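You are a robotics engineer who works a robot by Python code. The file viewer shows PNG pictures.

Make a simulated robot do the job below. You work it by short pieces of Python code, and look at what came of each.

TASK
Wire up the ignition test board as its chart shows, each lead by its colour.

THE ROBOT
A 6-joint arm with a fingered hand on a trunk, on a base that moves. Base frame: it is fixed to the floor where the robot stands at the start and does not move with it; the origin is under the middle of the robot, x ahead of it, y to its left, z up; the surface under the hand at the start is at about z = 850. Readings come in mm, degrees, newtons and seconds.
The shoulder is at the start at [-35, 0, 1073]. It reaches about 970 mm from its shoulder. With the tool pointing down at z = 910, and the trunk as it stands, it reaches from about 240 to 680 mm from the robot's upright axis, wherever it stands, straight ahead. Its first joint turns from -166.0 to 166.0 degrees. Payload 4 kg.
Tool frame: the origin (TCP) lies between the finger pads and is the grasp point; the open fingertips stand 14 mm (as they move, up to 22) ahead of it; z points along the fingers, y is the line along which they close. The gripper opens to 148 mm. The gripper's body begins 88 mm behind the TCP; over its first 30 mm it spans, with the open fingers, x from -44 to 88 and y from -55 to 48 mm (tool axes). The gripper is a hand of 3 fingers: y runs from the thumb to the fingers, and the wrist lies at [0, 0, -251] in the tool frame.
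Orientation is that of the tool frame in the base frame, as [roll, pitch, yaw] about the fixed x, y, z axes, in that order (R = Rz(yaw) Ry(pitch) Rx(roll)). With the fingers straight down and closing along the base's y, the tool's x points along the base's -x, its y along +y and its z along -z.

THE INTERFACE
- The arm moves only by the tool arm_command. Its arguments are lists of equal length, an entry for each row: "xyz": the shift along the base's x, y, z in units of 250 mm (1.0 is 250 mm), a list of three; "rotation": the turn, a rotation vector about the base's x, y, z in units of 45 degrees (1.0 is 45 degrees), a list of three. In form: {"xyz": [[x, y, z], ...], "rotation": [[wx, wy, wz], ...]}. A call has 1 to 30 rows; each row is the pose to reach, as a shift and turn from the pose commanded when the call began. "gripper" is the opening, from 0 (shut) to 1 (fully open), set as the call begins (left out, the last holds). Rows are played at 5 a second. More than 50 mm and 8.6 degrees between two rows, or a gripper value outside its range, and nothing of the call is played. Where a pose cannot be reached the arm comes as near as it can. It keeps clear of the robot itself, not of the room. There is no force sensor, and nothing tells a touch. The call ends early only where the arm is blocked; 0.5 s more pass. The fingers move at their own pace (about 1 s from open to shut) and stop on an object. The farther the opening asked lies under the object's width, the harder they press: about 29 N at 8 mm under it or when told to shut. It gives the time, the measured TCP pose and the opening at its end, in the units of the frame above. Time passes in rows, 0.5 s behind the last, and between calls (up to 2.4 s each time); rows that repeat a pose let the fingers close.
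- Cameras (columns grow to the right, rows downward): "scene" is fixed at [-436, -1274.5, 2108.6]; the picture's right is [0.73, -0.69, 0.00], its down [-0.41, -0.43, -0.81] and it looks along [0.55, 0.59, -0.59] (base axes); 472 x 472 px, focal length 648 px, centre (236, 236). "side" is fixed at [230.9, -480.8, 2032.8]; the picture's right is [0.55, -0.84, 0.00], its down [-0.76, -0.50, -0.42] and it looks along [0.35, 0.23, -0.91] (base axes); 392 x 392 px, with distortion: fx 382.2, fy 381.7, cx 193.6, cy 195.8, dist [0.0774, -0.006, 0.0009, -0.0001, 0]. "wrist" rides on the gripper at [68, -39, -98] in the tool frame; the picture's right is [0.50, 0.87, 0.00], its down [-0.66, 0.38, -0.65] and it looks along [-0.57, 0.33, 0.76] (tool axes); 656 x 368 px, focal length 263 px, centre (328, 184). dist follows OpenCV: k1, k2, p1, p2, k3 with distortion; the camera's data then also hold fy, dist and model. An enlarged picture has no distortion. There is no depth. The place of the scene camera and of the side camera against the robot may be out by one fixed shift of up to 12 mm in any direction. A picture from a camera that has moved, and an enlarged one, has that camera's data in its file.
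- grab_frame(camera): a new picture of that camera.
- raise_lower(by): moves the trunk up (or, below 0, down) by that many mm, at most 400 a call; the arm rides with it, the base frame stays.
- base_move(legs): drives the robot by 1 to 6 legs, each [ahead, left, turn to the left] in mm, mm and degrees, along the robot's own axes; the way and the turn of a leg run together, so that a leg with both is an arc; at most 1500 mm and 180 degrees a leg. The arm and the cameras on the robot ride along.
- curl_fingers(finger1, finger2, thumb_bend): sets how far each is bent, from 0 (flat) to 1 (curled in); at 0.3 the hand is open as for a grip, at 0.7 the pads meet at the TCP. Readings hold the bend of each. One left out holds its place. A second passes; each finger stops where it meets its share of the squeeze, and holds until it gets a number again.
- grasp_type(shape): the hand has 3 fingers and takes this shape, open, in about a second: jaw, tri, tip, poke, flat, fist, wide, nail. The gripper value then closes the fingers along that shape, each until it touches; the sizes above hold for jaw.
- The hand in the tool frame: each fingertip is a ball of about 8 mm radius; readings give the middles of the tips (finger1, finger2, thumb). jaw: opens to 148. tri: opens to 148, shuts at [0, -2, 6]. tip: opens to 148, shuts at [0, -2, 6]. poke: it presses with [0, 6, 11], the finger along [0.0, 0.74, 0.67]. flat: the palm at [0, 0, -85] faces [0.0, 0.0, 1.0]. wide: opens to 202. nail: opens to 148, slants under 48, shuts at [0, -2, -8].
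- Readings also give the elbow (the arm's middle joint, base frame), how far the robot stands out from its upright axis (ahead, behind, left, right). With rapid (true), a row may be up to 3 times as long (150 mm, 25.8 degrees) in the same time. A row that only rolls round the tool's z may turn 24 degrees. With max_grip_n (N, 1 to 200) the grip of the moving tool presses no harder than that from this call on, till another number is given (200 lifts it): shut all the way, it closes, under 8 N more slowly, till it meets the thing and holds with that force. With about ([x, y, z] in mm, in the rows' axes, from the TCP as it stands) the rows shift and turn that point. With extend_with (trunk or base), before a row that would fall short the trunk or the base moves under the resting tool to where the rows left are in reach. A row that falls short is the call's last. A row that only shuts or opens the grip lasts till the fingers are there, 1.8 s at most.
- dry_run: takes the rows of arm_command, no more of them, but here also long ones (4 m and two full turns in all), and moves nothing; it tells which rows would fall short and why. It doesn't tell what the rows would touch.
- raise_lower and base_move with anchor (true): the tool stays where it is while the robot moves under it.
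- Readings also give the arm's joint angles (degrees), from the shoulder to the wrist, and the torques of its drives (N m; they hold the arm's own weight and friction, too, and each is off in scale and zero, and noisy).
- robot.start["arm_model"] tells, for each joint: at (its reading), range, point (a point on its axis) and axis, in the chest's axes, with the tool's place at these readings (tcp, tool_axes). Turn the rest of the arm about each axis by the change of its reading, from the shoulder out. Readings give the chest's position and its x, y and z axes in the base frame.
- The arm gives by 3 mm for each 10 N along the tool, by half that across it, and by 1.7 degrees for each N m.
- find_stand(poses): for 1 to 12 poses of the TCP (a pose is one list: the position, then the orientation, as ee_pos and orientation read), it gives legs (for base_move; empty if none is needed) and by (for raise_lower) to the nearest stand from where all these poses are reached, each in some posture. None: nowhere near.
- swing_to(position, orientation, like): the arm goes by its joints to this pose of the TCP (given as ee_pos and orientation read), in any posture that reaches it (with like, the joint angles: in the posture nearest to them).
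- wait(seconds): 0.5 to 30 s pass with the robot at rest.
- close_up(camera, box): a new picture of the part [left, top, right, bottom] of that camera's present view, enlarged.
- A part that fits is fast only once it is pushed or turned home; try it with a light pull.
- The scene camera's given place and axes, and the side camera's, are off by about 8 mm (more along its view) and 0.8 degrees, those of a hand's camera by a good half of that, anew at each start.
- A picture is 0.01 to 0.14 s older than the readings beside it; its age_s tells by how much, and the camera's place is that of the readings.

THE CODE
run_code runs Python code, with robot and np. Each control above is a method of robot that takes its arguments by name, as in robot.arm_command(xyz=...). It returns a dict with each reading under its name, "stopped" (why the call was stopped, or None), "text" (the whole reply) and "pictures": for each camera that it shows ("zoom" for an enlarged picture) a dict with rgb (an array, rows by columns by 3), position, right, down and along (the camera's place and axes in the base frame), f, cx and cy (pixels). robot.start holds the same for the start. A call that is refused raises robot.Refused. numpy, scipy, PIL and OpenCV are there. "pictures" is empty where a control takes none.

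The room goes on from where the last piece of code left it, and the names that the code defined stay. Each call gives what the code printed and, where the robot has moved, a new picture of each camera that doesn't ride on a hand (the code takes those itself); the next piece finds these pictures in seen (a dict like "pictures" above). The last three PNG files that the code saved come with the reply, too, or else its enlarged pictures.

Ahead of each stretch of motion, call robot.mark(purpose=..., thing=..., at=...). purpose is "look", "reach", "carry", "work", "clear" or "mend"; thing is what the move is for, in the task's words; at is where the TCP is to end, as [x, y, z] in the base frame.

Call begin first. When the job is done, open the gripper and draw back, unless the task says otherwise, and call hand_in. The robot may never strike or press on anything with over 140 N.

Request:
begin()

```text
The code runs in /workdir/runs/start0.
time: 0.0
ee_pos: [332.2, 92.0, 1311.2]
orientation: [180.0, 0.0, 180.0]
finger_gap: 148.0
shape: jaw
bend: [0.3, 0.3, 0.3]
fingertips: [[70.1, 40.8, 6.2], [-70.6, 41.3, 7.0], [-0.3, -81.1, 6.3]]
joint angles: [-18.3, -7.3, 0.0, 74.7, -3.1, 103.3, -72.7]
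joint torques: [-0.35, -9.59, -0.48, -7.04, 0.01, 0.11, 0.0]
elbow: [19.7, -2.6, 1447.3]
trunk travel left (down, up): [-225.0, 92.0]
robot x, y, heading: [2.3, -2.8, 0.1]
stands out: [416.0, 302.0, 362.0, 260.0]
chest position: [-64.4, -0.3, 1077.6]
chest axes: [[0.9857, 0.0, -0.1686], [0.0, 1.0, 0.0], [0.1686, 0.0, 0.9857]]
at 0 s; pictures: scene, side
```

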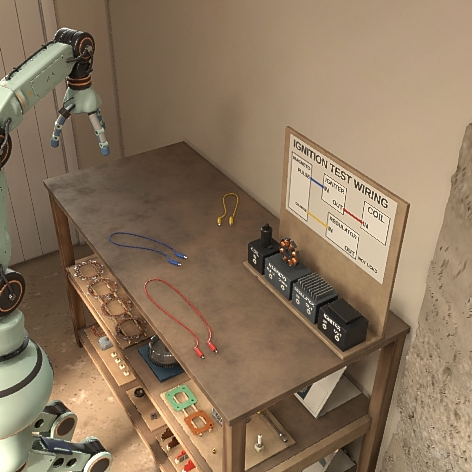

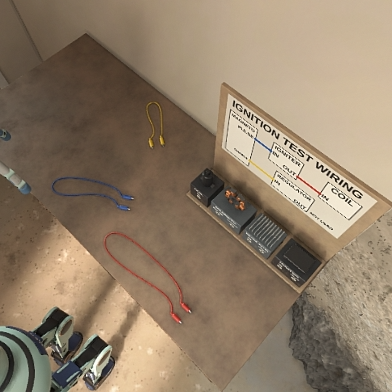

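```python
from PIL import Image
import json
print(robot.start.keys())
print(robot.start['arm_model'])
def save(p,name,s=1):
    im=Image.fromarray(p['rgb'])
    if s!=1: im=im.resize((int(im.width*s),int(im.height*s)),Image.LANCZOS)
    im.save(name)
def cu(cam,box,name=None):
    r=robot.close_up(camera=cam,box=box)
    p=r['pictures']['zoom']
    if name: save(p,name)
    return p
a=cu('scene',[280,120,410,290],'a.png')
b=cu('scene',[238,215,378,365],'b.png')
c=cu('side',[180,160,330,300],'c.png')
print(a['rgb'].shape,{k:v for k,v in a.items() if k!='rgb'})
print({k:{kk:vv for kk,vv in v.items() if kk!='rgb'} for k,v in robot.start['pictures'].items()})
```

```text
dict_keys(['stopped', 'text', 'time', 'ee_pos', 'orientation', 'finger_gap', 'shape', 'bend', 'fingertips', 'joint angles', 'joint torques', 'elbow', 'trunk travel left (down, up)', 'robot x, y, heading', 'stands out', 'chest position', 'chest axes', 'pictures', 'arm_model'])
{'at': [-18.28, -7.27, 0.0, 74.71, -3.12, 103.3, -72.68], 'range': [[-164.0, 164.0], [-84.0, 118.0], [0.0, 0.0], [2.0, 147.0], [-164.0, 164.0], [-115.0, 115.0], [-172.0, 172.0]], 'point': [[30.0, 0.0, -167.5], [30.0, 0.0, 0.0], [16.5, -4.5, 111.4], [20.8, -3.0, 376.2], [103.9, 24.4, 453.7], [310.0, 92.5, 543.9], [321.8, 92.5, 474.9]], 'axis': [[0.0, 0.0, -1.0], [-0.3137, 0.9495, 0.0], [0.0, 0.0, 0.0], [-0.3137, 0.9495, 0.0], [0.8768, 0.2897, 0.3837], [-0.2934, 0.9547, -0.0503], [0.169, 0.0, -0.9856]], 'slides': [False, False, False, False, False, False, False], 'tcp': [352.4, 92.5, 296.8], 'tool_axes': [[-0.9856, 0.0, -0.169], [0.0, 1.0, 0.0], [0.169, 0.0, -0.9856]]}
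(472, 472, 3) {'position': array([ -436. , -1274.5,  2108.6]), 'right': array([ 0.7275, -0.6861,  0.    ]), 'down': array([-0.4068, -0.4313, -0.8053]), 'along': array([ 0.5525,  0.5858, -0.5929]), 'f': 1800.3, 'cx': -66.6, 'cy': 322.1, 'age_s': 0.119}
{'scene': {'position': array([ -436. , -1274.5,  2108.6]), 'right': array([ 0.7275, -0.6861,  0.    ]), 'down': array([-0.4068, -0.4313, -0.8053]), 'along': array([ 0.5525,  0.5858, -0.5929]), 'f': 648.4, 'cx': 236.0, 'cy': 236.0, 'age_s': 0.119}, 'wrist': {'position': array([ 264.3,   54.4, 1408.2]), 'right': array([-5.006e-01,  8.657e-01, -4.000e-04]), 'down': array([0.6538, 0.3784, 0.6552]), 'along': array([ 0.5674,  0.3277, -0.7554]), 'f': 263.4, 'cx': 328.0, 'cy': 184.0, 'age_s': 0.087}, 'side': {'position': array([ 230.9, -480.8, 2032.8]), 'right': array([ 0.549 , -0.8358,  0.    ]), 'down': array([-0.7593, -0.4987, -0.4181]), 'along': array([ 0.3495,  0.2295, -0.9084]), 'f': 382.2, 'cx': 193.6, 'cy': 195.8, 'fy': 381.7, 'dist': array([ 0.0774, -0.006 ,  0.0009, -0.0001,  0.    ]), 'model': 'radial', 'age_s': 0.094}}
at 0 s; pictures: a.png, b.png, c.png
```

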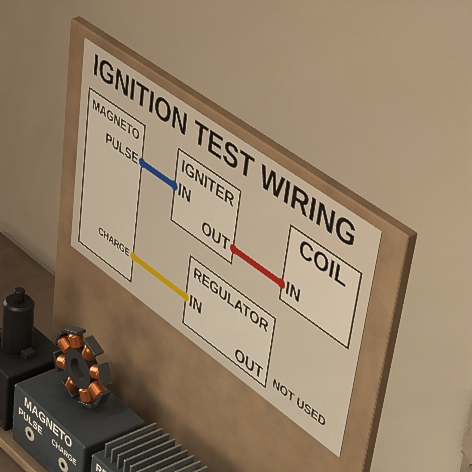

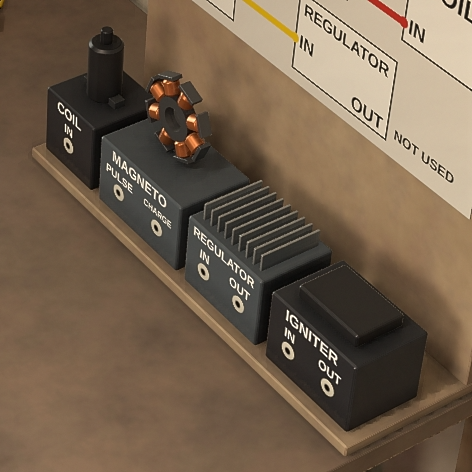

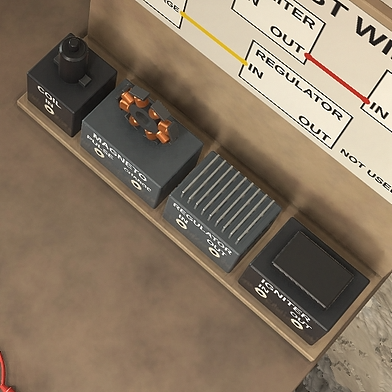

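```python
a=cu('side',[105,180,150,225],'a.png')
b=cu('side',[160,290,205,335],'b.png')
c=cu('side',[128,95,188,155],'c.png')
```

```text
at 0 s; pictures: a.png, b.png, c.png
```

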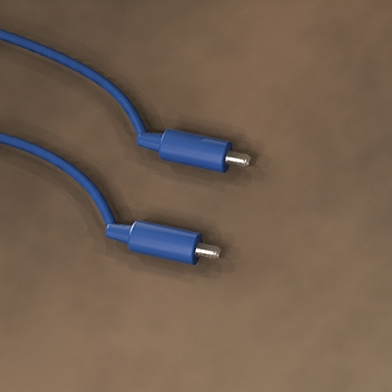

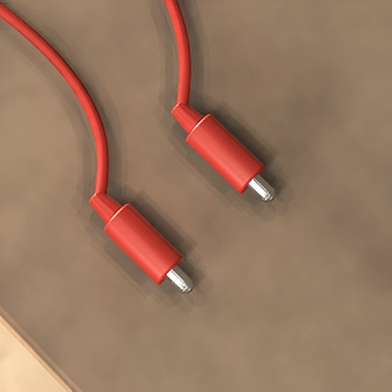

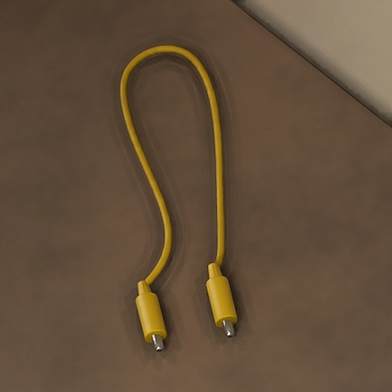

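```python
a=cu('scene',[140,225,210,295],'a.png')
b=cu('scene',[170,305,240,375],'b.png')
w=robot.grab_frame(camera='wrist')['pictures']['wrist']; save(w,'c.png',1.5)
```

```text
at 0 s; pictures: a.png, b.png, c.png
```

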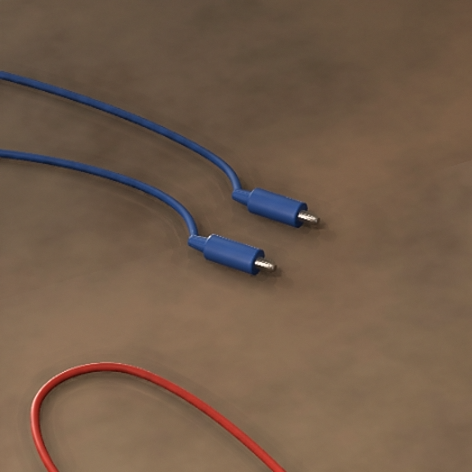

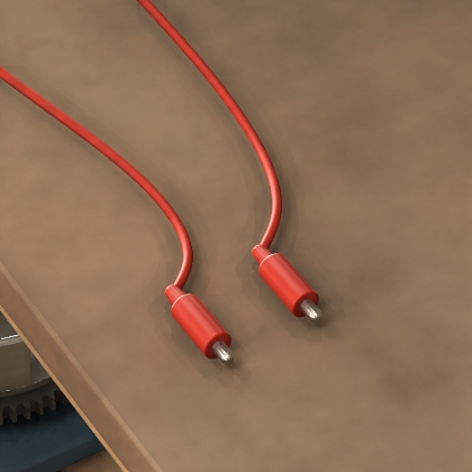

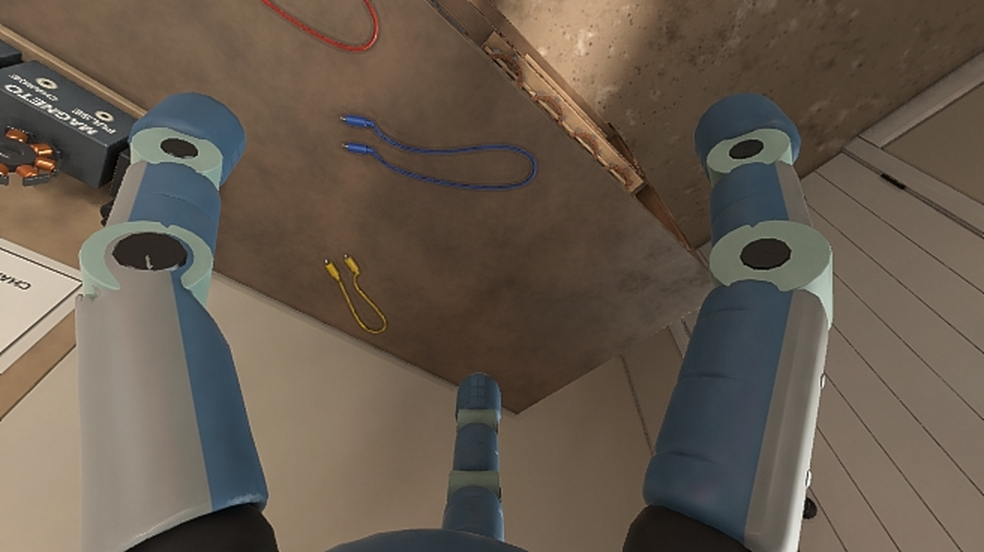

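```python
import cv2
from scipy.spatial.transform import Rotation as Rot
from scipy.optimize import least_squares
np.set_printoptions(precision=2,suppress=True,linewidth=150)
def camR(p):
    R=np.array([p['right'],p['down'],p['along']],float)
    U,S,Vt=np.linalg.svd(R); return U@Vt
def ray(p,u,v):
    x=(u-p['cx'])/p['f']; y=(v-p['cy'])/p.get('fy',p['f'])
    if 'dist' in p and p['dist'] is not None:
        q=cv2.undistortPoints(np.array([[[x,y]]],float),np.eye(3),np.array(p['dist'],float))[0,0]; x,y=q
    d=camR(p).T@np.array([x,y,1.]); return np.array(p['position'],float),d/np.linalg.norm(d)
def proj(p,X):
    q=camR(p)@(np.array(X,float)-p['position']); x,y=q[0]/q[2],q[1]/q[2]
    if 'dist' in p and p['dist'] is not None:
        k1,k2,p1,p2,k3=p['dist']; r2=x*x+y*y; s=1+k1*r2+k2*r2*r2+k3*r2**3
        x,y=x*s+2*p1*x*y+p2*(r2+2*x*x), y*s+p1*(r2+2*y*y)+2*p2*x*y
    return np.array([p['f']*x+p['cx'],p.get('fy',p['f'])*y+p['cy']])
def onz(p,u,v,z):
    o,d=ray(p,u,v); return o+d*(z-o[2])/d[2]
def tri(rs):
    A=np.zeros((3,3));b=np.zeros(3)
    for o,d in rs:
        M=np.eye(3)-np.outer(d,d);A+=M;b+=M@o
    X=np.linalg.solve(A,b)
    return X,np.array([np.linalg.norm((np.eye(3)-np.outer(d,d))@(X-o)) for o,d in rs])
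Z={}
Z['sc_sockL']=cu('scene',[240,235,318,313]); save(Z['sc_sockL'],'a.png',2)
Z['sc_sockR']=cu('scene',[280,280,358,358]); save(Z['sc_sockR'],'b.png',2)
Z['w_sock']=cu('wrist',[0,20,110,130]); save(Z['w_sock'],'c.png',1)
print(Z['w_sock']['rgb'].shape)
```

```text
(368, 656, 3)
at 0 s; pictures: a.png, b.png, c.png
```

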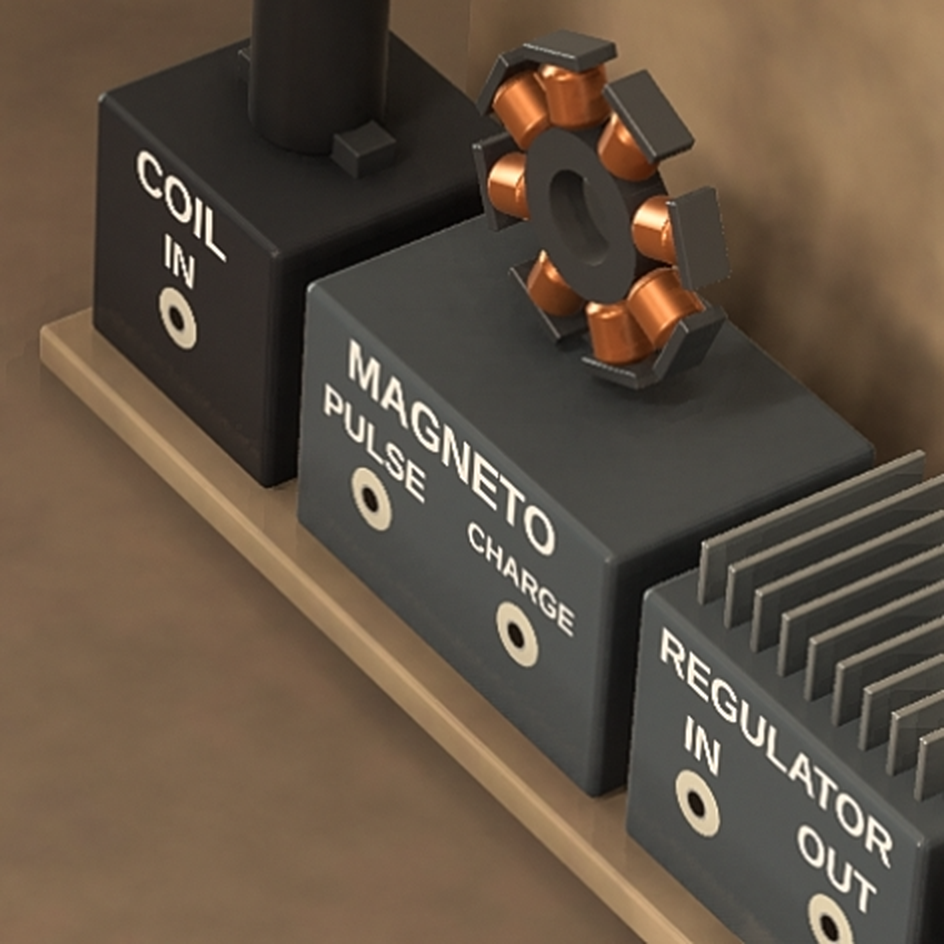

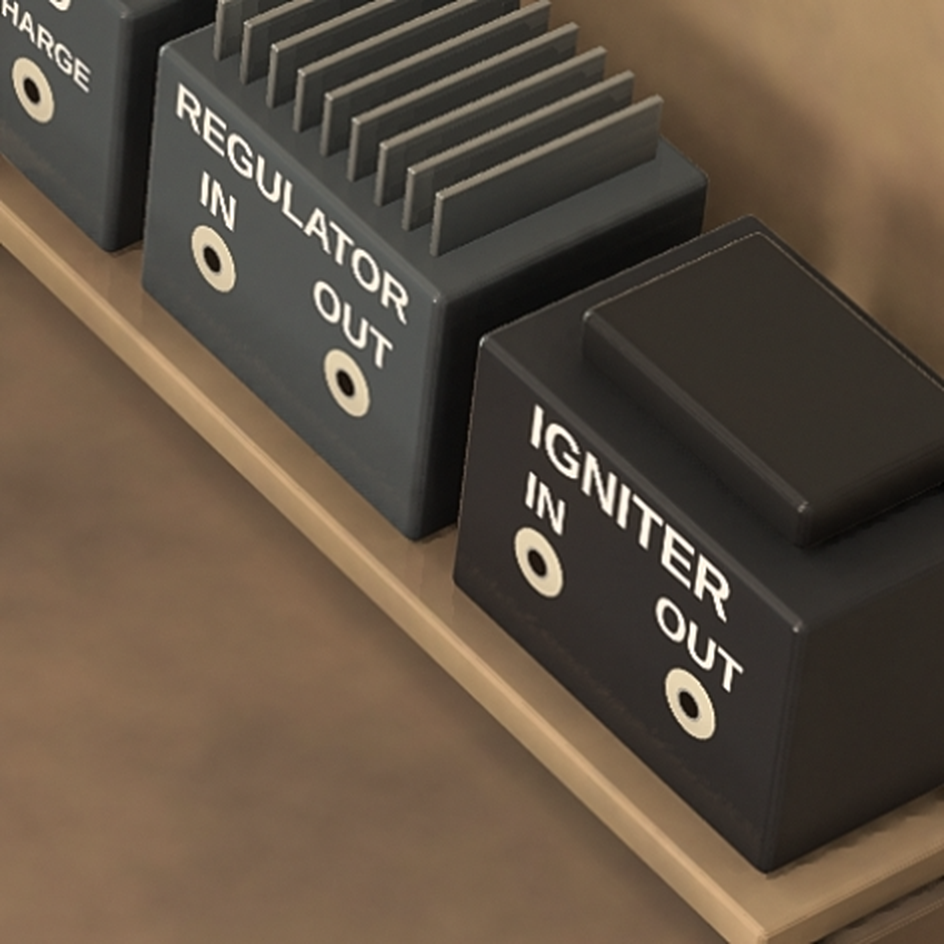

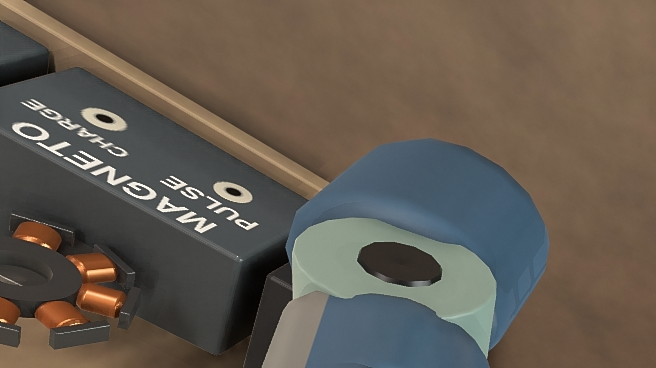

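```python
Z['sd_sockL']=cu('side',[183,175,248,240]); save(Z['sd_sockL'],'a.png',2)
Z['sd_sockR']=cu('side',[240,228,305,293]); save(Z['sd_sockR'],'b.png',2)
Z['w_plugs']=cu('wrist',[150,65,380,195]); save(Z['w_plugs'],'c.png',2)
print(Z['w_plugs']['rgb'].shape)
```

```text
(368, 656, 3)
at 0 s; pictures: a.png, b.png, c.png
```

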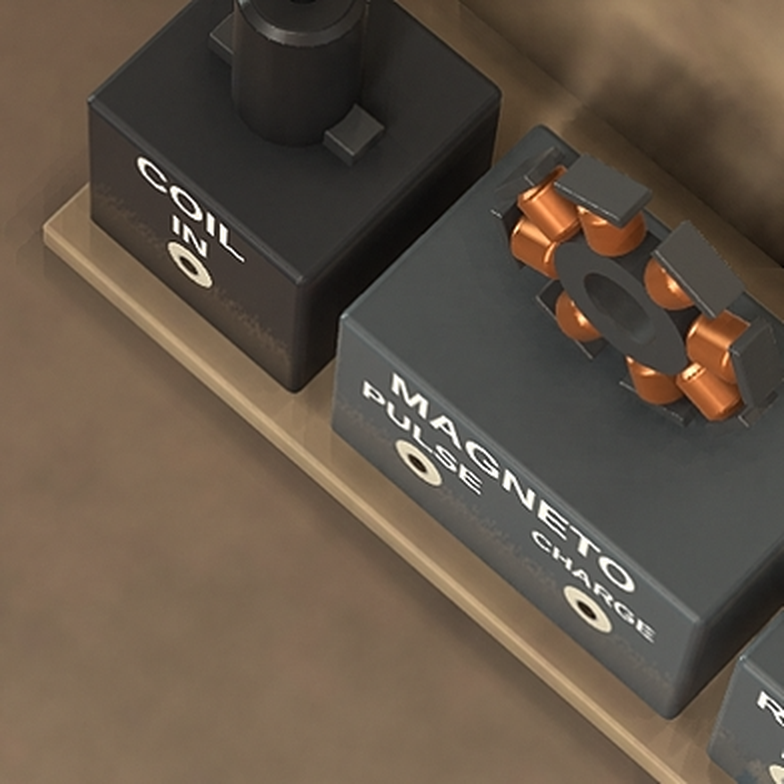

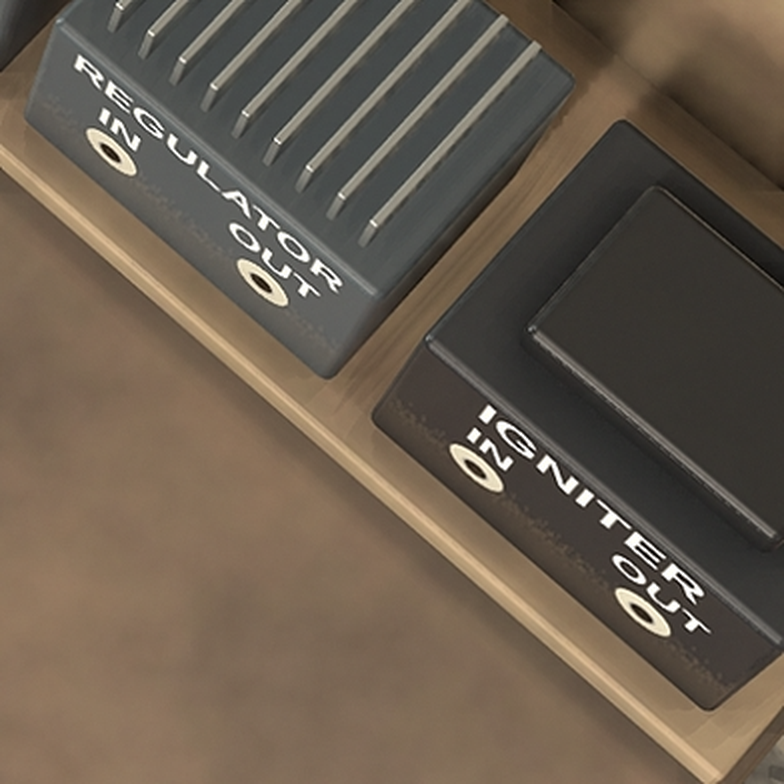

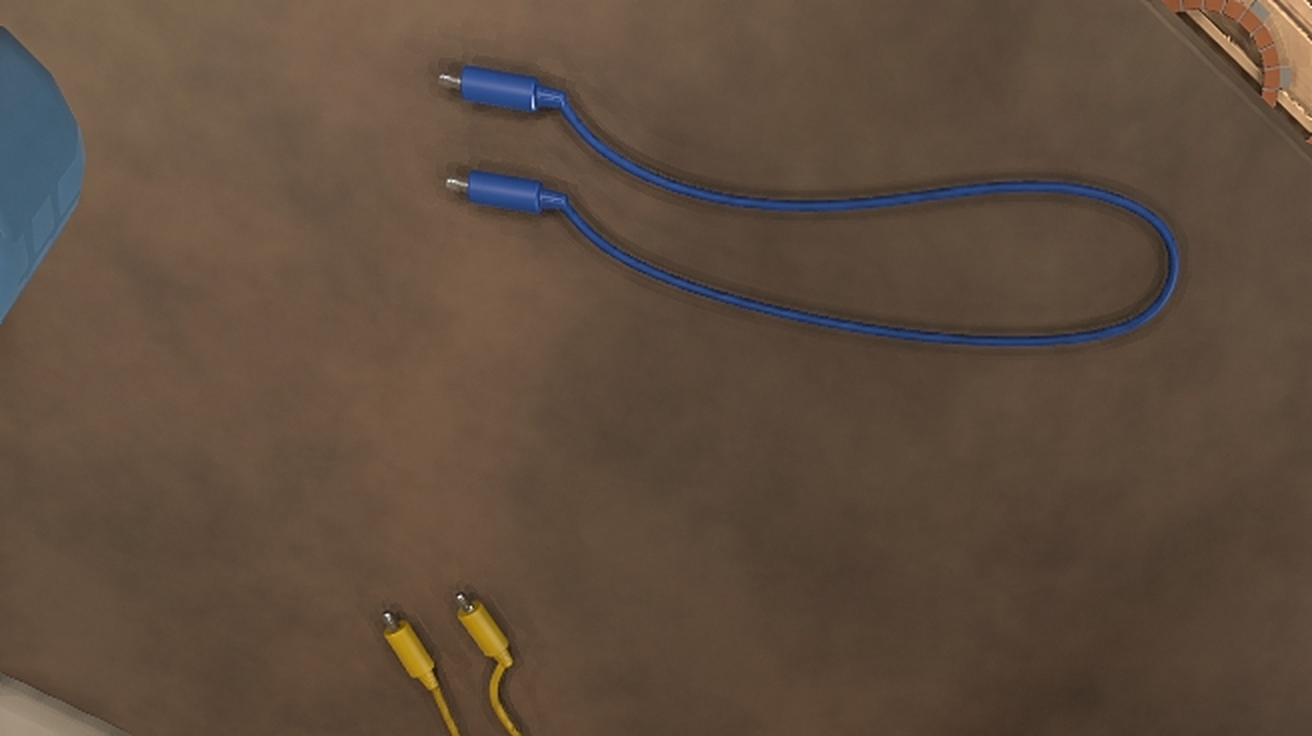

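```python
Z['sd_blue']=cu('side',[105,180,150,225]); Z['sd_red']=cu('side',[160,290,205,335]); Z['sd_yel']=cu('side',[128,95,188,155])
Z['sc_blue']=cu('scene',[140,225,210,295]); Z['sc_red']=cu('scene',[170,305,240,375]); Z['sc_yel']=cu('scene',[195,175,265,245])
save(Z['sc_yel'],'a.png',2)
Z['sc_hand']=cu('scene',[40,90,120,170]); save(Z['sc_hand'],'b.png',2)
Z['sd_hand']=cu('side',[0,120,80,200]); save(Z['sd_hand'],'c.png',2)
S={
'coilIN':[('sc_sockL',177/2,318/2),('sd_sockL',189/2,264/2)],
'PULSE':[('sc_sockL',371/2,498/2),('sd_sockL',418/2,464/2),('w_sock',232,192)],
'CHARGE':[('sc_sockL',516/2,633/2),('sd_sockL',587/2,609/2),('w_sock',103,119)],
'regIN':[('sc_sockL',696/2,802/2),('sd_sockR',110/2,151/2)],
'regOUT':[('sc_sockR',346/2,382/2),('sd_sockR',262/2,282/2)],
'ignIN':[('sc_sockR',538/2,562/2),('sd_sockR',476/2,467/2)],
'ignOUT':[('sc_sockR',689/2,704/2),('sd_sockR',642/2,612/2)],
'b1tip':[('sd_blue',250,161),('sc_blue',319,220),('w_plugs',446/2,183/2)],
'b2tip':[('sd_blue',220,253),('sc_blue',276,267),('w_plugs',439/2,79/2)],
'b1tail':[('sd_blue',138,139),('sc_blue',234,194),('w_plugs',564/2,201/2)],
'b2tail':[('sd_blue',107,231),('sc_blue',190,241),('w_plugs',562/2,100/2)],
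'r1tip':[('sd_red',271,199),('sc_red',317,317)],
'r2tip':[('sd_red',190,290),('sc_red',228,359)],
'r1tail':[('sd_red',178,108),('sc_red',258,250)],
'r2tail':[('sd_red',96,197),('sc_red',171,290)],
}
for k,v in S.items():
    print(k,*tri([ray(Z[a],u,w_) for a,u,w_ in v]))
```

```text
coilIN [ 670.58 -199.51  880.99] [11.08 11.08]
PULSE [ 655.15 -285.07  890.7 ] [15.29  8.07  9.52]
CHARGE [ 644.53 -343.67  890.53] [15.36  8.32  9.32]
regIN [ 628.91 -413.06  885.5 ] [11.52 11.52]
regOUT [ 619.43 -462.86  886.33] [11.64 11.64]
ignIN [ 606.53 -530.87  886.99] [11.8 11.8]
ignOUT [ 596.43 -582.15  887.83] [11.88 11.88]
b1tip [560.93 -15.31 855.04] [ 6.15 15.47 10.89]
b2tip [524.26 -28.59 854.22] [ 5.99 15.22 10.9 ]
b1tail [544.45  26.2  855.73] [ 5.77 15.86 11.45]
b2tail [507.99  12.98 854.53] [ 5.53 15.88 11.95]
r1tip [ 353.91 -379.38  852.21] [10.46 10.46]
r2tip [ 314.09 -372.71  852.41] [10.71 10.71]
r1tail [ 361.71 -335.75  850.97] [10.51 10.51]
r2tail [ 321.95 -329.08  851.37] [10.39 10.39]
at 0 s; pictures: a.png, b.png, c.png
```

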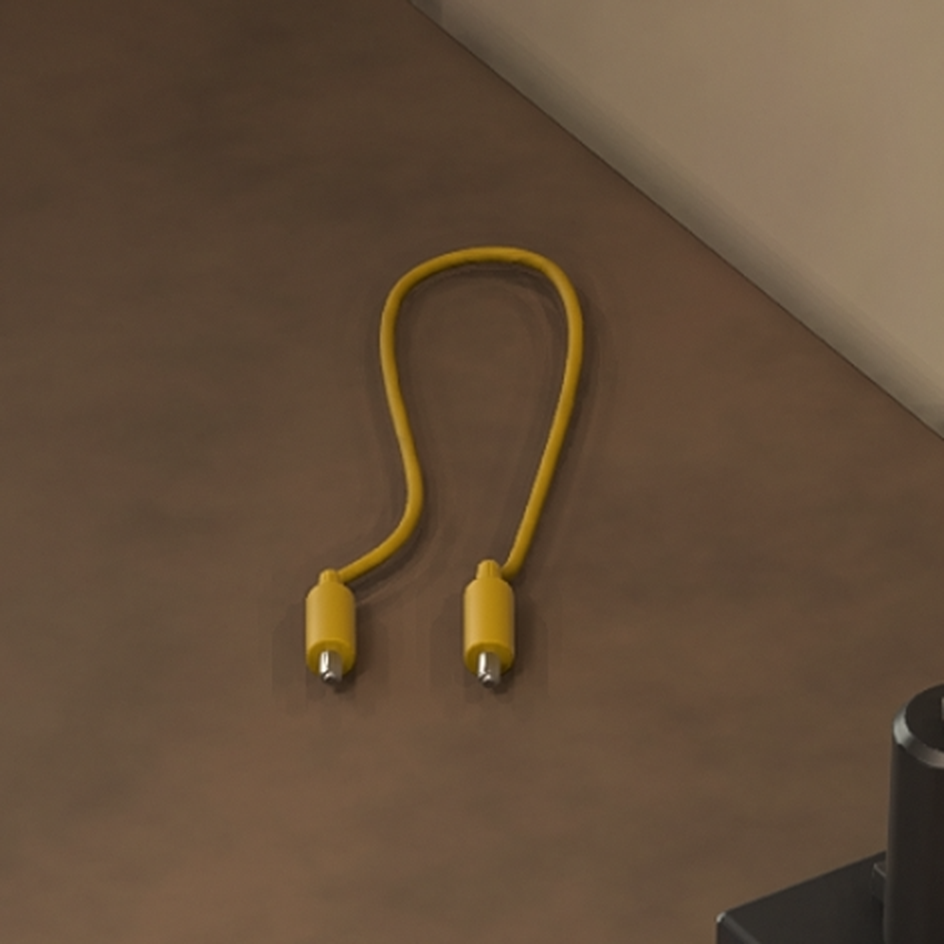

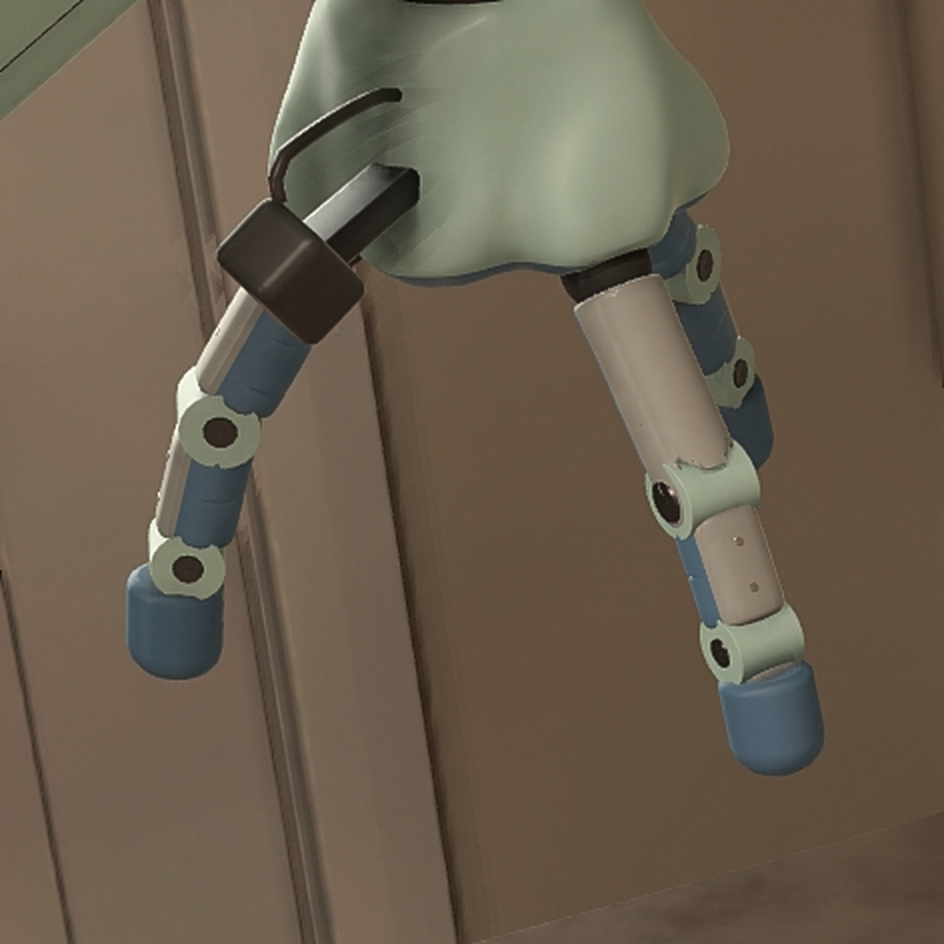

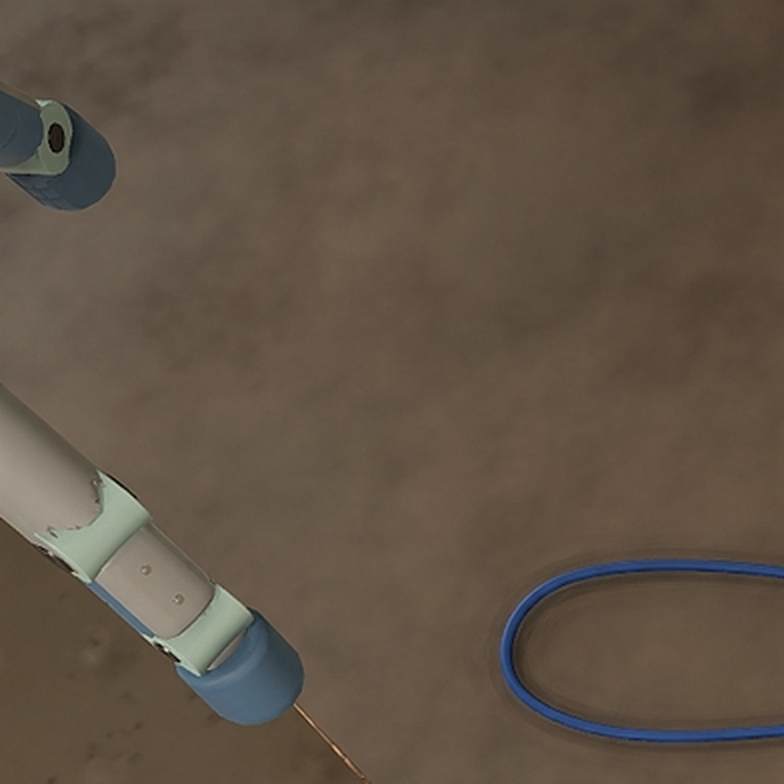

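```python
Z['w_thumb']=cu('wrist',[40,50,220,210]); save(Z['w_thumb'],'a.png',1.5)
Z['w_f2']=cu('wrist',[260,240,380,368]); save(Z['w_f2'],'b.png',1.5)
Z['w_f1']=cu('wrist',[410,50,590,210]); save(Z['w_f1'],'c.png',1.5)
print(robot.start['text'])
```

```text
time: 0.0
ee_pos: [332.2, 92.0, 1311.2]
orientation: [180.0, 0.0, 180.0]
finger_gap: 148.0
shape: jaw
bend: [0.3, 0.3, 0.3]
fingertips: [[70.1, 40.8, 6.2], [-70.6, 41.3, 7.0], [-0.3, -81.1, 6.3]]
joint angles: [-18.3, -7.3, 0.0, 74.7, -3.1, 103.3, -72.7]
joint torques: [-0.35, -9.59, -0.48, -7.04, 0.01, 0.11, 0.0]
elbow: [19.7, -2.6, 1447.3]
trunk travel left (down, up): [-225.0, 92.0]
robot x, y, heading: [2.3, -2.8, 0.1]
stands out: [416.0, 302.0, 362.0, 260.0]
chest position: [-64.4, -0.3, 1077.6]
chest axes: [[0.9857, 0.0, -0.1686], [0.0, 1.0, 0.0], [0.1686, 0.0, 0.9857]]
at 0 s; pictures: a.png, b.png, c.png
```

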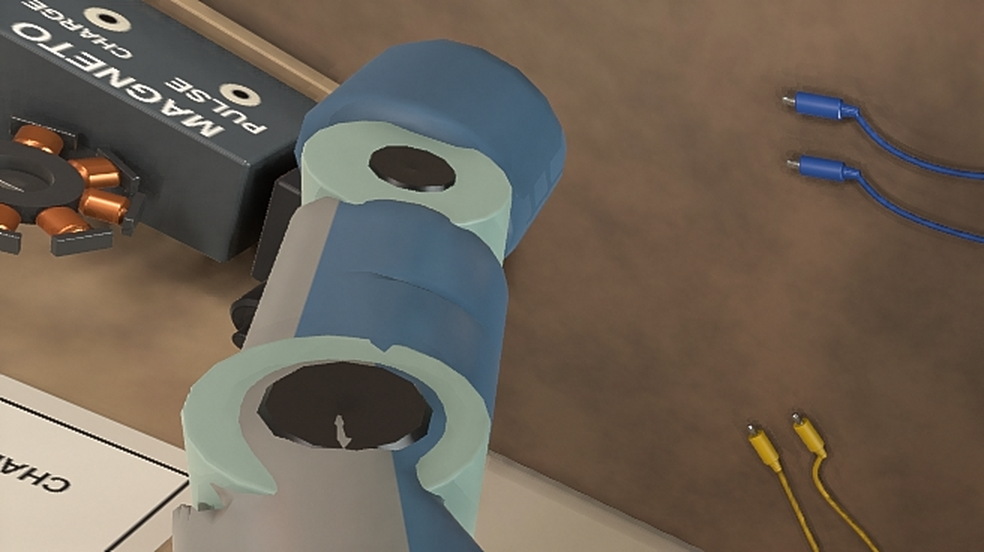

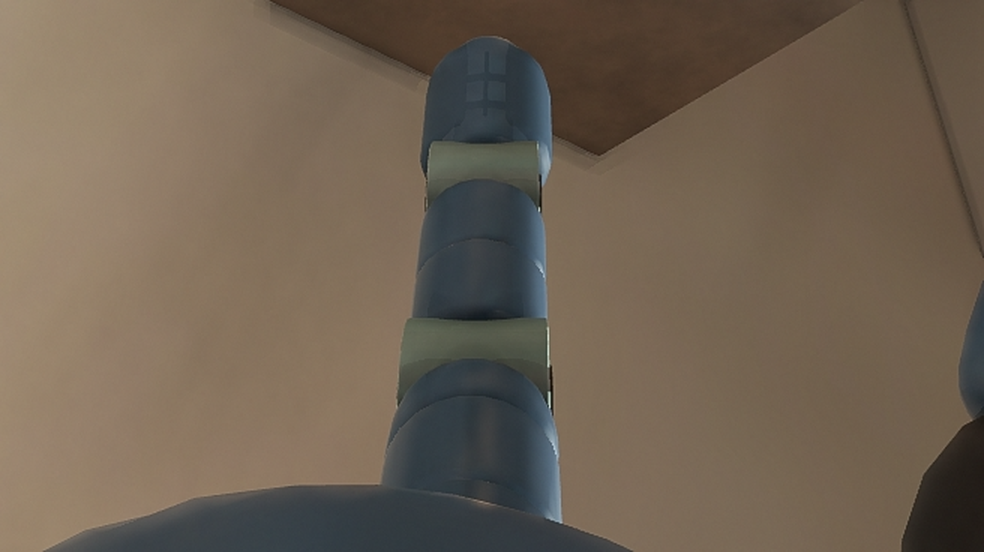

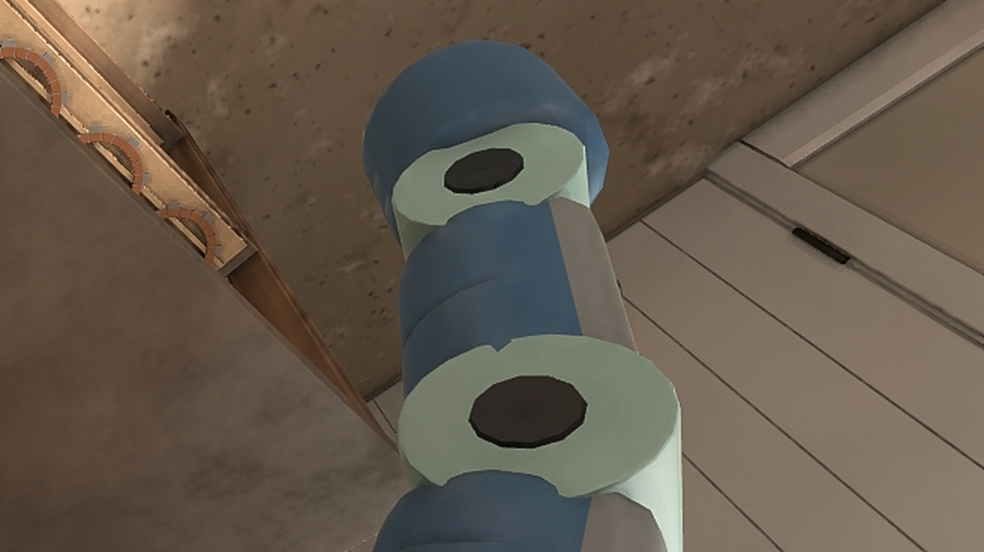

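```python
Z['sc_base']=cu('scene',[0,250,222,472]); save(Z['sc_base'],'a.png',2)
Z['sd_base']=cu('side',[0,200,192,392]); save(Z['sd_base'],'b.png',2)
sc=robot.start['pictures']['scene']; sd=robot.start['pictures']['side']
save(sc,'c.png',2)
for n,(u,v) in dict(FL=(43,180),FR=(229,419),BR=(411,327),BL=(184,141)).items(): print(n,onz(sc,u,v,847))
for n,(u,v) in dict(e1=(0,160),e2=(222,390),BL=(87,33)).items(): print(n,onz(sd,u,v,847))
```

```text
FL [458.61 719.86 847.  ]
FR [ 225.2  -549.22  847.  ]
BR [ 800.32 -666.64  847.  ]
BL [1035.1   595.83  847.  ]
e1 [430.89 461.   847.  ]
e2 [ 242.55 -565.73  847.  ]
BL [1067.53  598.61  847.  ]
at 0 s; pictures: a.png, b.png, c.png
```

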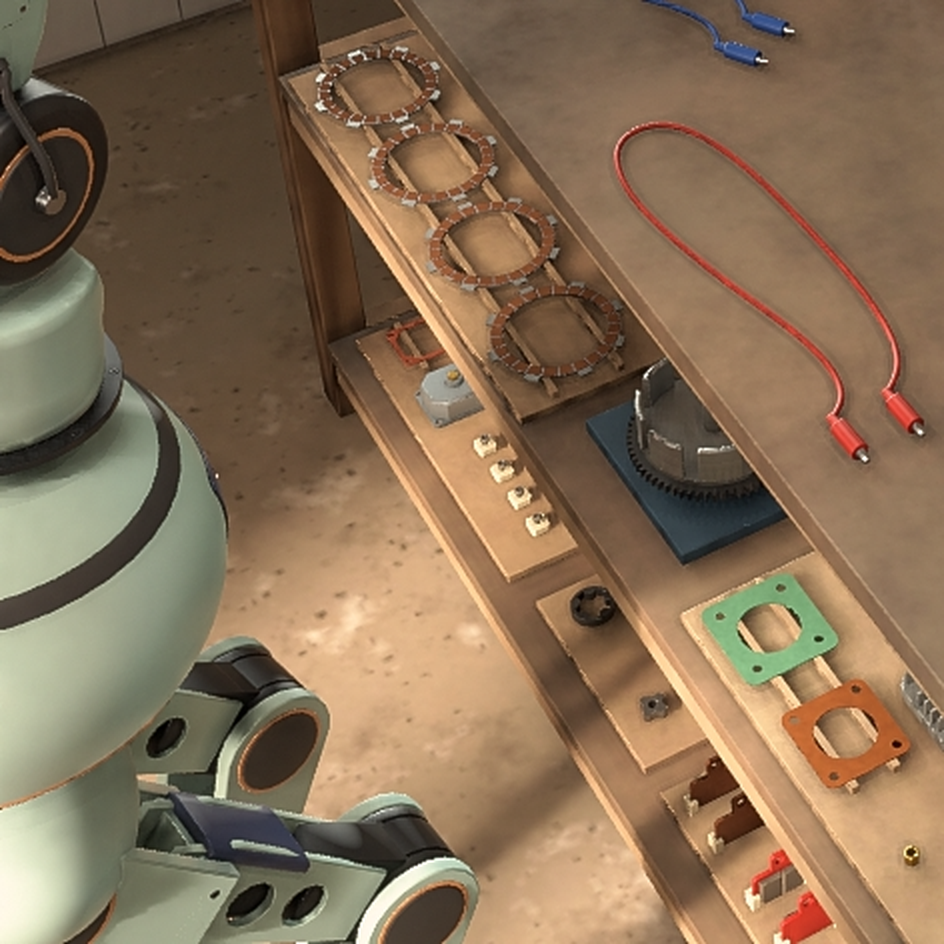

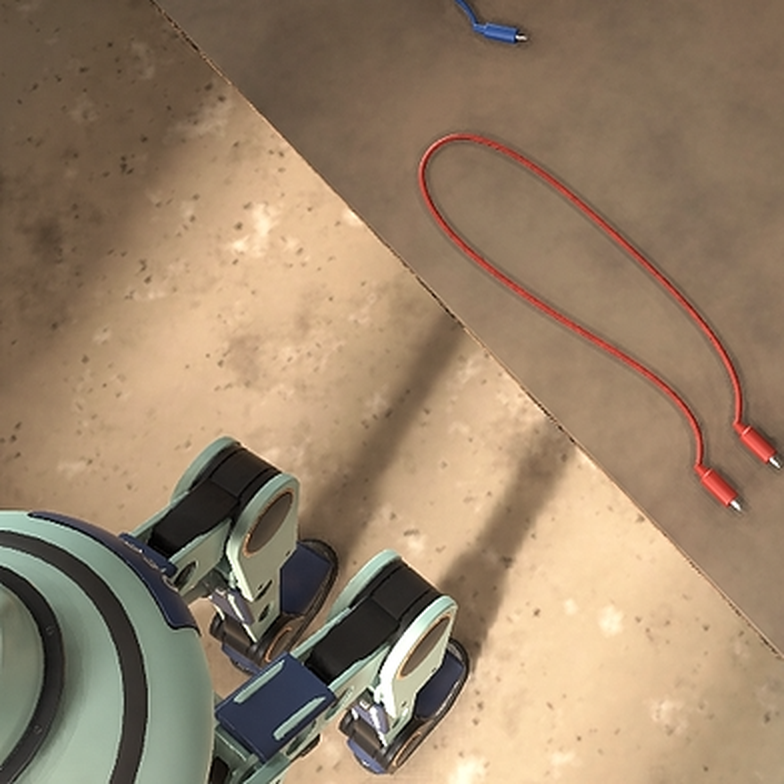

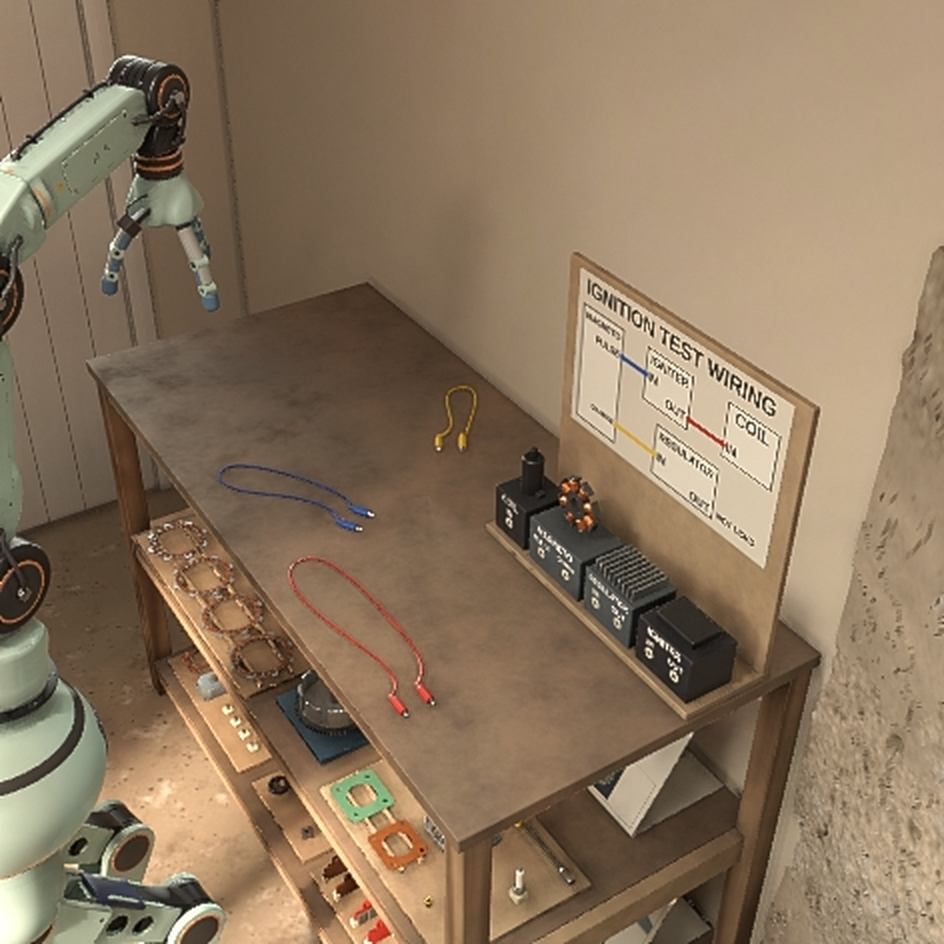

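```python
def Rof(o): return Rot.from_euler('xyz',o,degrees=True).as_matrix()
st=robot.start
P0=np.array(st['ee_pos']);R0=Rof(st['orientation'])
wp=st['pictures']['wrist']
WT=R0.T@(wp['position']-P0); WR=camR(wp)@R0
print(WT,WR)
CAM={k:('scene' if k.startswith('sc') else 'side' if k.startswith('sd') else 'wrist') for k in Z}
S['y1tip']=[('sd_yel',230,335),('sc_yel',488/2,682/2),('w_plugs',387/2,612/2)]
S['y2tip']=[('sd_yel',160,349),('sc_yel',329/2,680/2),('w_plugs',460/2,594/2)]
S['y1tail']=[('sd_yel',213,265),('sc_yel',488/2,568/2),('w_plugs',433/2,686/2)]
S['y2tail']=[('sd_yel',142,283),('sc_yel',329/2,577/2),('w_plugs',508/2,662/2)]
# known points: (pic,u,v,X,sigma_mm)
ft=[P0+R0@np.array([x,y,4.5]) for x,y in [(71,41),(-71,41),(0,-82)]]
K=[('sc_hand',175/2,634/2,ft[0],1.2),('sc_hand',774/2,728/2,ft[2],1.2),('sd_hand',250/2,672/2,ft[2],1.2),('sd_hand',72/2,166/2,ft[1],1.2)]
CORR={'scene':np.zeros(6),'side':np.zeros(6),'wrist':np.zeros(6)}
def kind(k): return 'scene' if k.startswith('sc') else 'side' if k.startswith('sd') else 'wrist'
def corr(p,c):
    R=camR(p); q={k:v for k,v in p.items() if k!='rgb'}
    q['position']=np.array(p['position'])+R.T@c[:3]
    R2=Rot.from_rotvec(np.radians(c[3:])).as_matrix()@R
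    q['right'],q['down'],q['along']=R2; return q
def C(k): return corr(Z[k],CORR[kind(k)])
def perp(p,u,v,X):
    o,d=ray(p,u,v); R=camR(p); e=(X-o)-d*np.dot(X-o,d)
    a=np.cross(d,R[1]);a/=np.linalg.norm(a); b=np.cross(d,a)
    return np.array([e@a,e@b])
SOCK=['coilIN','PULSE','CHARGE','regIN','regOUT','ignIN','ignOUT']
def BA(verbose=True):
    names=list(S)
    X0=np.array([tri([ray(C(a),u,v) for a,u,v in S[k]])[0] for k in names])
    def f(x):
        cs={'scene':x[:6],'side':x[6:12],'wrist':x[12:18]}; X=x[18:].reshape(-1,3); r=[]
        cc={}
        def g(a):
            if a not in cc: cc[a]=corr(Z[a],cs[kind(a)])
            return cc[a]
        for k,Xk in zip(names,X):
            for a,u,v in S[k]: r+=list(perp(g(a),u,v,Xk)/(0.4 if k in SOCK else 0.7))
        for a,u,v,Xk,s in K: r+=list(perp(g(a),u,v,Xk)/s)
        for n in ('scene','side'): r+=list(cs[n][:3]/[8,8,11])+list(cs[n][3:]/0.55)
        r+=list(cs['wrist'][:3]/3)+list(cs['wrist'][3:]/0.35)
        zs=X[[names.index(k) for k in SOCK]][:,2]; r+=list((zs-zs.mean())/0.3)
        zs=X[[i for i,k in enumerate(names) if k[2:] in('tip','tail')]][:,2]; r+=list((zs-zs.mean())/0.7)
        return np.array(r)
    s=least_squares(f,np.r_[CORR['scene'],CORR['side'],CORR['wrist'],X0.ravel()],loss='soft_l1')
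    CORR['scene'],CORR['side'],CORR['wrist']=s.x[:6],s.x[6:12],s.x[12:18]
    X=dict(zip(names,s.x[18:].reshape(-1,3)))
    cov=np.linalg.inv(s.jac.T@s.jac); sg=np.sqrt(np.diag(cov))
    if verbose:
        print('cost',s.cost,CORR, sg[:18])
        for i,k in enumerate(names): print(k,X[k],sg[18+3*i:21+3*i],np.array([np.linalg.norm(perp(C(a),u,v,X[k])) for a,u,v in S[k]]))
        print([perp(C(a),u,v,Xk) for a,u,v,Xk,s in K])
    return X
X=BA()
for n in ['b1','b2','r1','r2','y1','y2']:
    d=X[n+'tip']-X[n+'tail']; print(n,np.linalg.norm(d),np.degrees(np.arctan2(d[1],d[0])))
d=X['coilIN']-X['ignOUT'];print(np.degrees(np.arctan2(d[1],d[0]))-90)
```

```text
[ 67.9 -37.6 -97. ] [[ 0.5   0.87  0.  ]
 [-0.65  0.38 -0.66]
 [-0.57  0.33  0.76]]
cost 11.5754916394699 {'scene': array([-0.71,  3.51,  4.27, -0.44, -0.42,  0.43]), 'side': array([-9.02, -0.04,  8.61, -0.19, -0.04, -0.08]), 'wrist': array([ 5.58, -2.27, -3.72, -0.07, -0.3 ,  0.05])} [5.99 3.64 9.78 0.12 0.2  0.22 4.75 3.75 4.97 0.26 0.27 0.22 3.17 3.01 3.52 0.2  0.31 0.22]
coilIN [ 675.1  -199.18  891.58] [3.98 3.23 4.51] [0.14 0.11]
PULSE [ 659.52 -281.65  891.65] [3.98 3.3  4.5 ] [0.21 0.21 0.03]
CHARGE [ 648.69 -340.21  891.67] [4.01 3.42 4.52] [0.17 0.04 0.09]
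regIN [ 635.69 -409.6   891.62] [4.06 3.6  4.52] [0.03 0.03]
regOUT [ 626.58 -458.94  891.62] [4.1  3.76 4.53] [0.02 0.01]
ignIN [ 613.96 -526.52  891.58] [4.18 4.02 4.53] [0.13 0.09]
ignOUT [ 604.19 -577.48  891.59] [4.25 4.24 4.53] [0.1  0.08]
b1tip [565.17 -11.93 856.26] [3.45 3.18 4.4 ] [0.18 0.23 0.1 ]
b2tip [528.04 -25.52 856.24] [3.26 3.1  4.39] [0.17 0.35 0.22]
b1tail [548.84  29.74 856.49] [3.35 3.25 4.4 ] [0.28 0.16 0.5 ]
b2tail [511.75  16.02 856.39] [3.18 3.18 4.39] [0.31 0.29 0.79]
r1tip [ 362.57 -375.46  856.43] [3.21 3.32 4.42] [0.17 0.22]
r2tip [ 322.98 -368.75  856.4 ] [3.12 3.3  4.41] [0.32 0.33]
r1tail [ 370.07 -332.45  856.33] [3.13 3.19 4.41] [0.04 0.04]
r2tail [ 330.61 -325.69  856.35] [3.03 3.17 4.4 ] [0.08 0.09]
y1tip [786.87  23.96 855.65] [4.88 3.74 4.55] [0.45 0.42 0.72]
y2tip [758.32  50.87 855.91] [4.68 3.72 4.49] [0.66 0.47 0.38]
y1tail [818.92  57.37 857.27] [5.15 3.97 4.61] [0.23 0.75 1.02]
y2tail [787.76  83.71 856.23] [4.89 3.89 4.48] [0.22 0.09 0.4 ]
[array([-0.85,  0.04]), array([ 0.92, -0.16]), array([ 0.02, -0.  ]), array([ 0.65, -0.33])]
b1 44.75788295277379 -68.60063615029833
b2 44.613659507645714 -68.58399238001384
r1 43.65517086580667 -99.88476326523794
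r2 43.72768642750268 -100.05422342989011
y1 46.32920953891665 -133.81127643539622
y2 44.0991804626043 -131.87902272009833
-10.61646549080021
at 0 s; pictures: none, as the robot has not moved
```

```python
from PIL import ImageDraw
def projN(p,Xs):
    q=(np.asarray(Xs,float)-p['position'])@camR(p).T
    return np.stack([p['f']*q[...,0]/q[...,2]+p['cx'],p['f']*q[...,1]/q[...,2]+p['cy']],-1)
def rect(k,O,ex,ey,w,h,s=16,grid=5):
    p=C(k); us=(np.arange(int(w*s))+.5)/s-w/2; vs=(np.arange(int(h*s))+.5)/s-h/2
    G=np.array(O)+us[None,:,None]*np.array(ex)+vs[:,None,None]*np.array(ey)
    uv=(projN(p,G)-0.5).astype(np.float32)
    im=Image.fromarray(cv2.remap(Z[k]['rgb'],uv[...,0],uv[...,1],cv2.INTER_CUBIC))
    if grid:
        d=ImageDraw.Draw(im)
        for a in np.arange(-200,200,grid):
            for b in np.arange(-200,200,grid):
                x,y=(a+w/2)*s,(b+h/2)*s
                if 0<=x<im.width and 0<=y<im.height:
                    rr=3 if (a==0 and b==0) else 1
                    d.ellipse([x-rr,y-rr,x+rr,y+rr],fill=(0,255,0))
    return im
def unit(v): v=np.array(v,float); return v/np.linalg.norm(v)
ax=unit(X['r2tip']-X['r2tail']); O=(X['r2tip']+X['r2tail'])/2
ey=unit(np.cross(ax,O-C('sd_red')['position']))
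rect('sd_red',O,ax,ey,60,30).save('a.png')
ang=np.radians(-10.6); NIN=np.array([np.cos(ang),np.sin(ang),0]); LFT=np.array([-np.sin(ang),np.cos(ang),0]); UP=np.array([0,0,1.])
rect('sc_sockR',X['ignIN'],-LFT,-UP,40,40,s=20).save('b.png')
rect('sc_sockL',X['PULSE'],-LFT,-UP,220,120,s=5,grid=10).save('c.png')
```

```text
at 0 s; pictures: a.png, b.png, c.png
```

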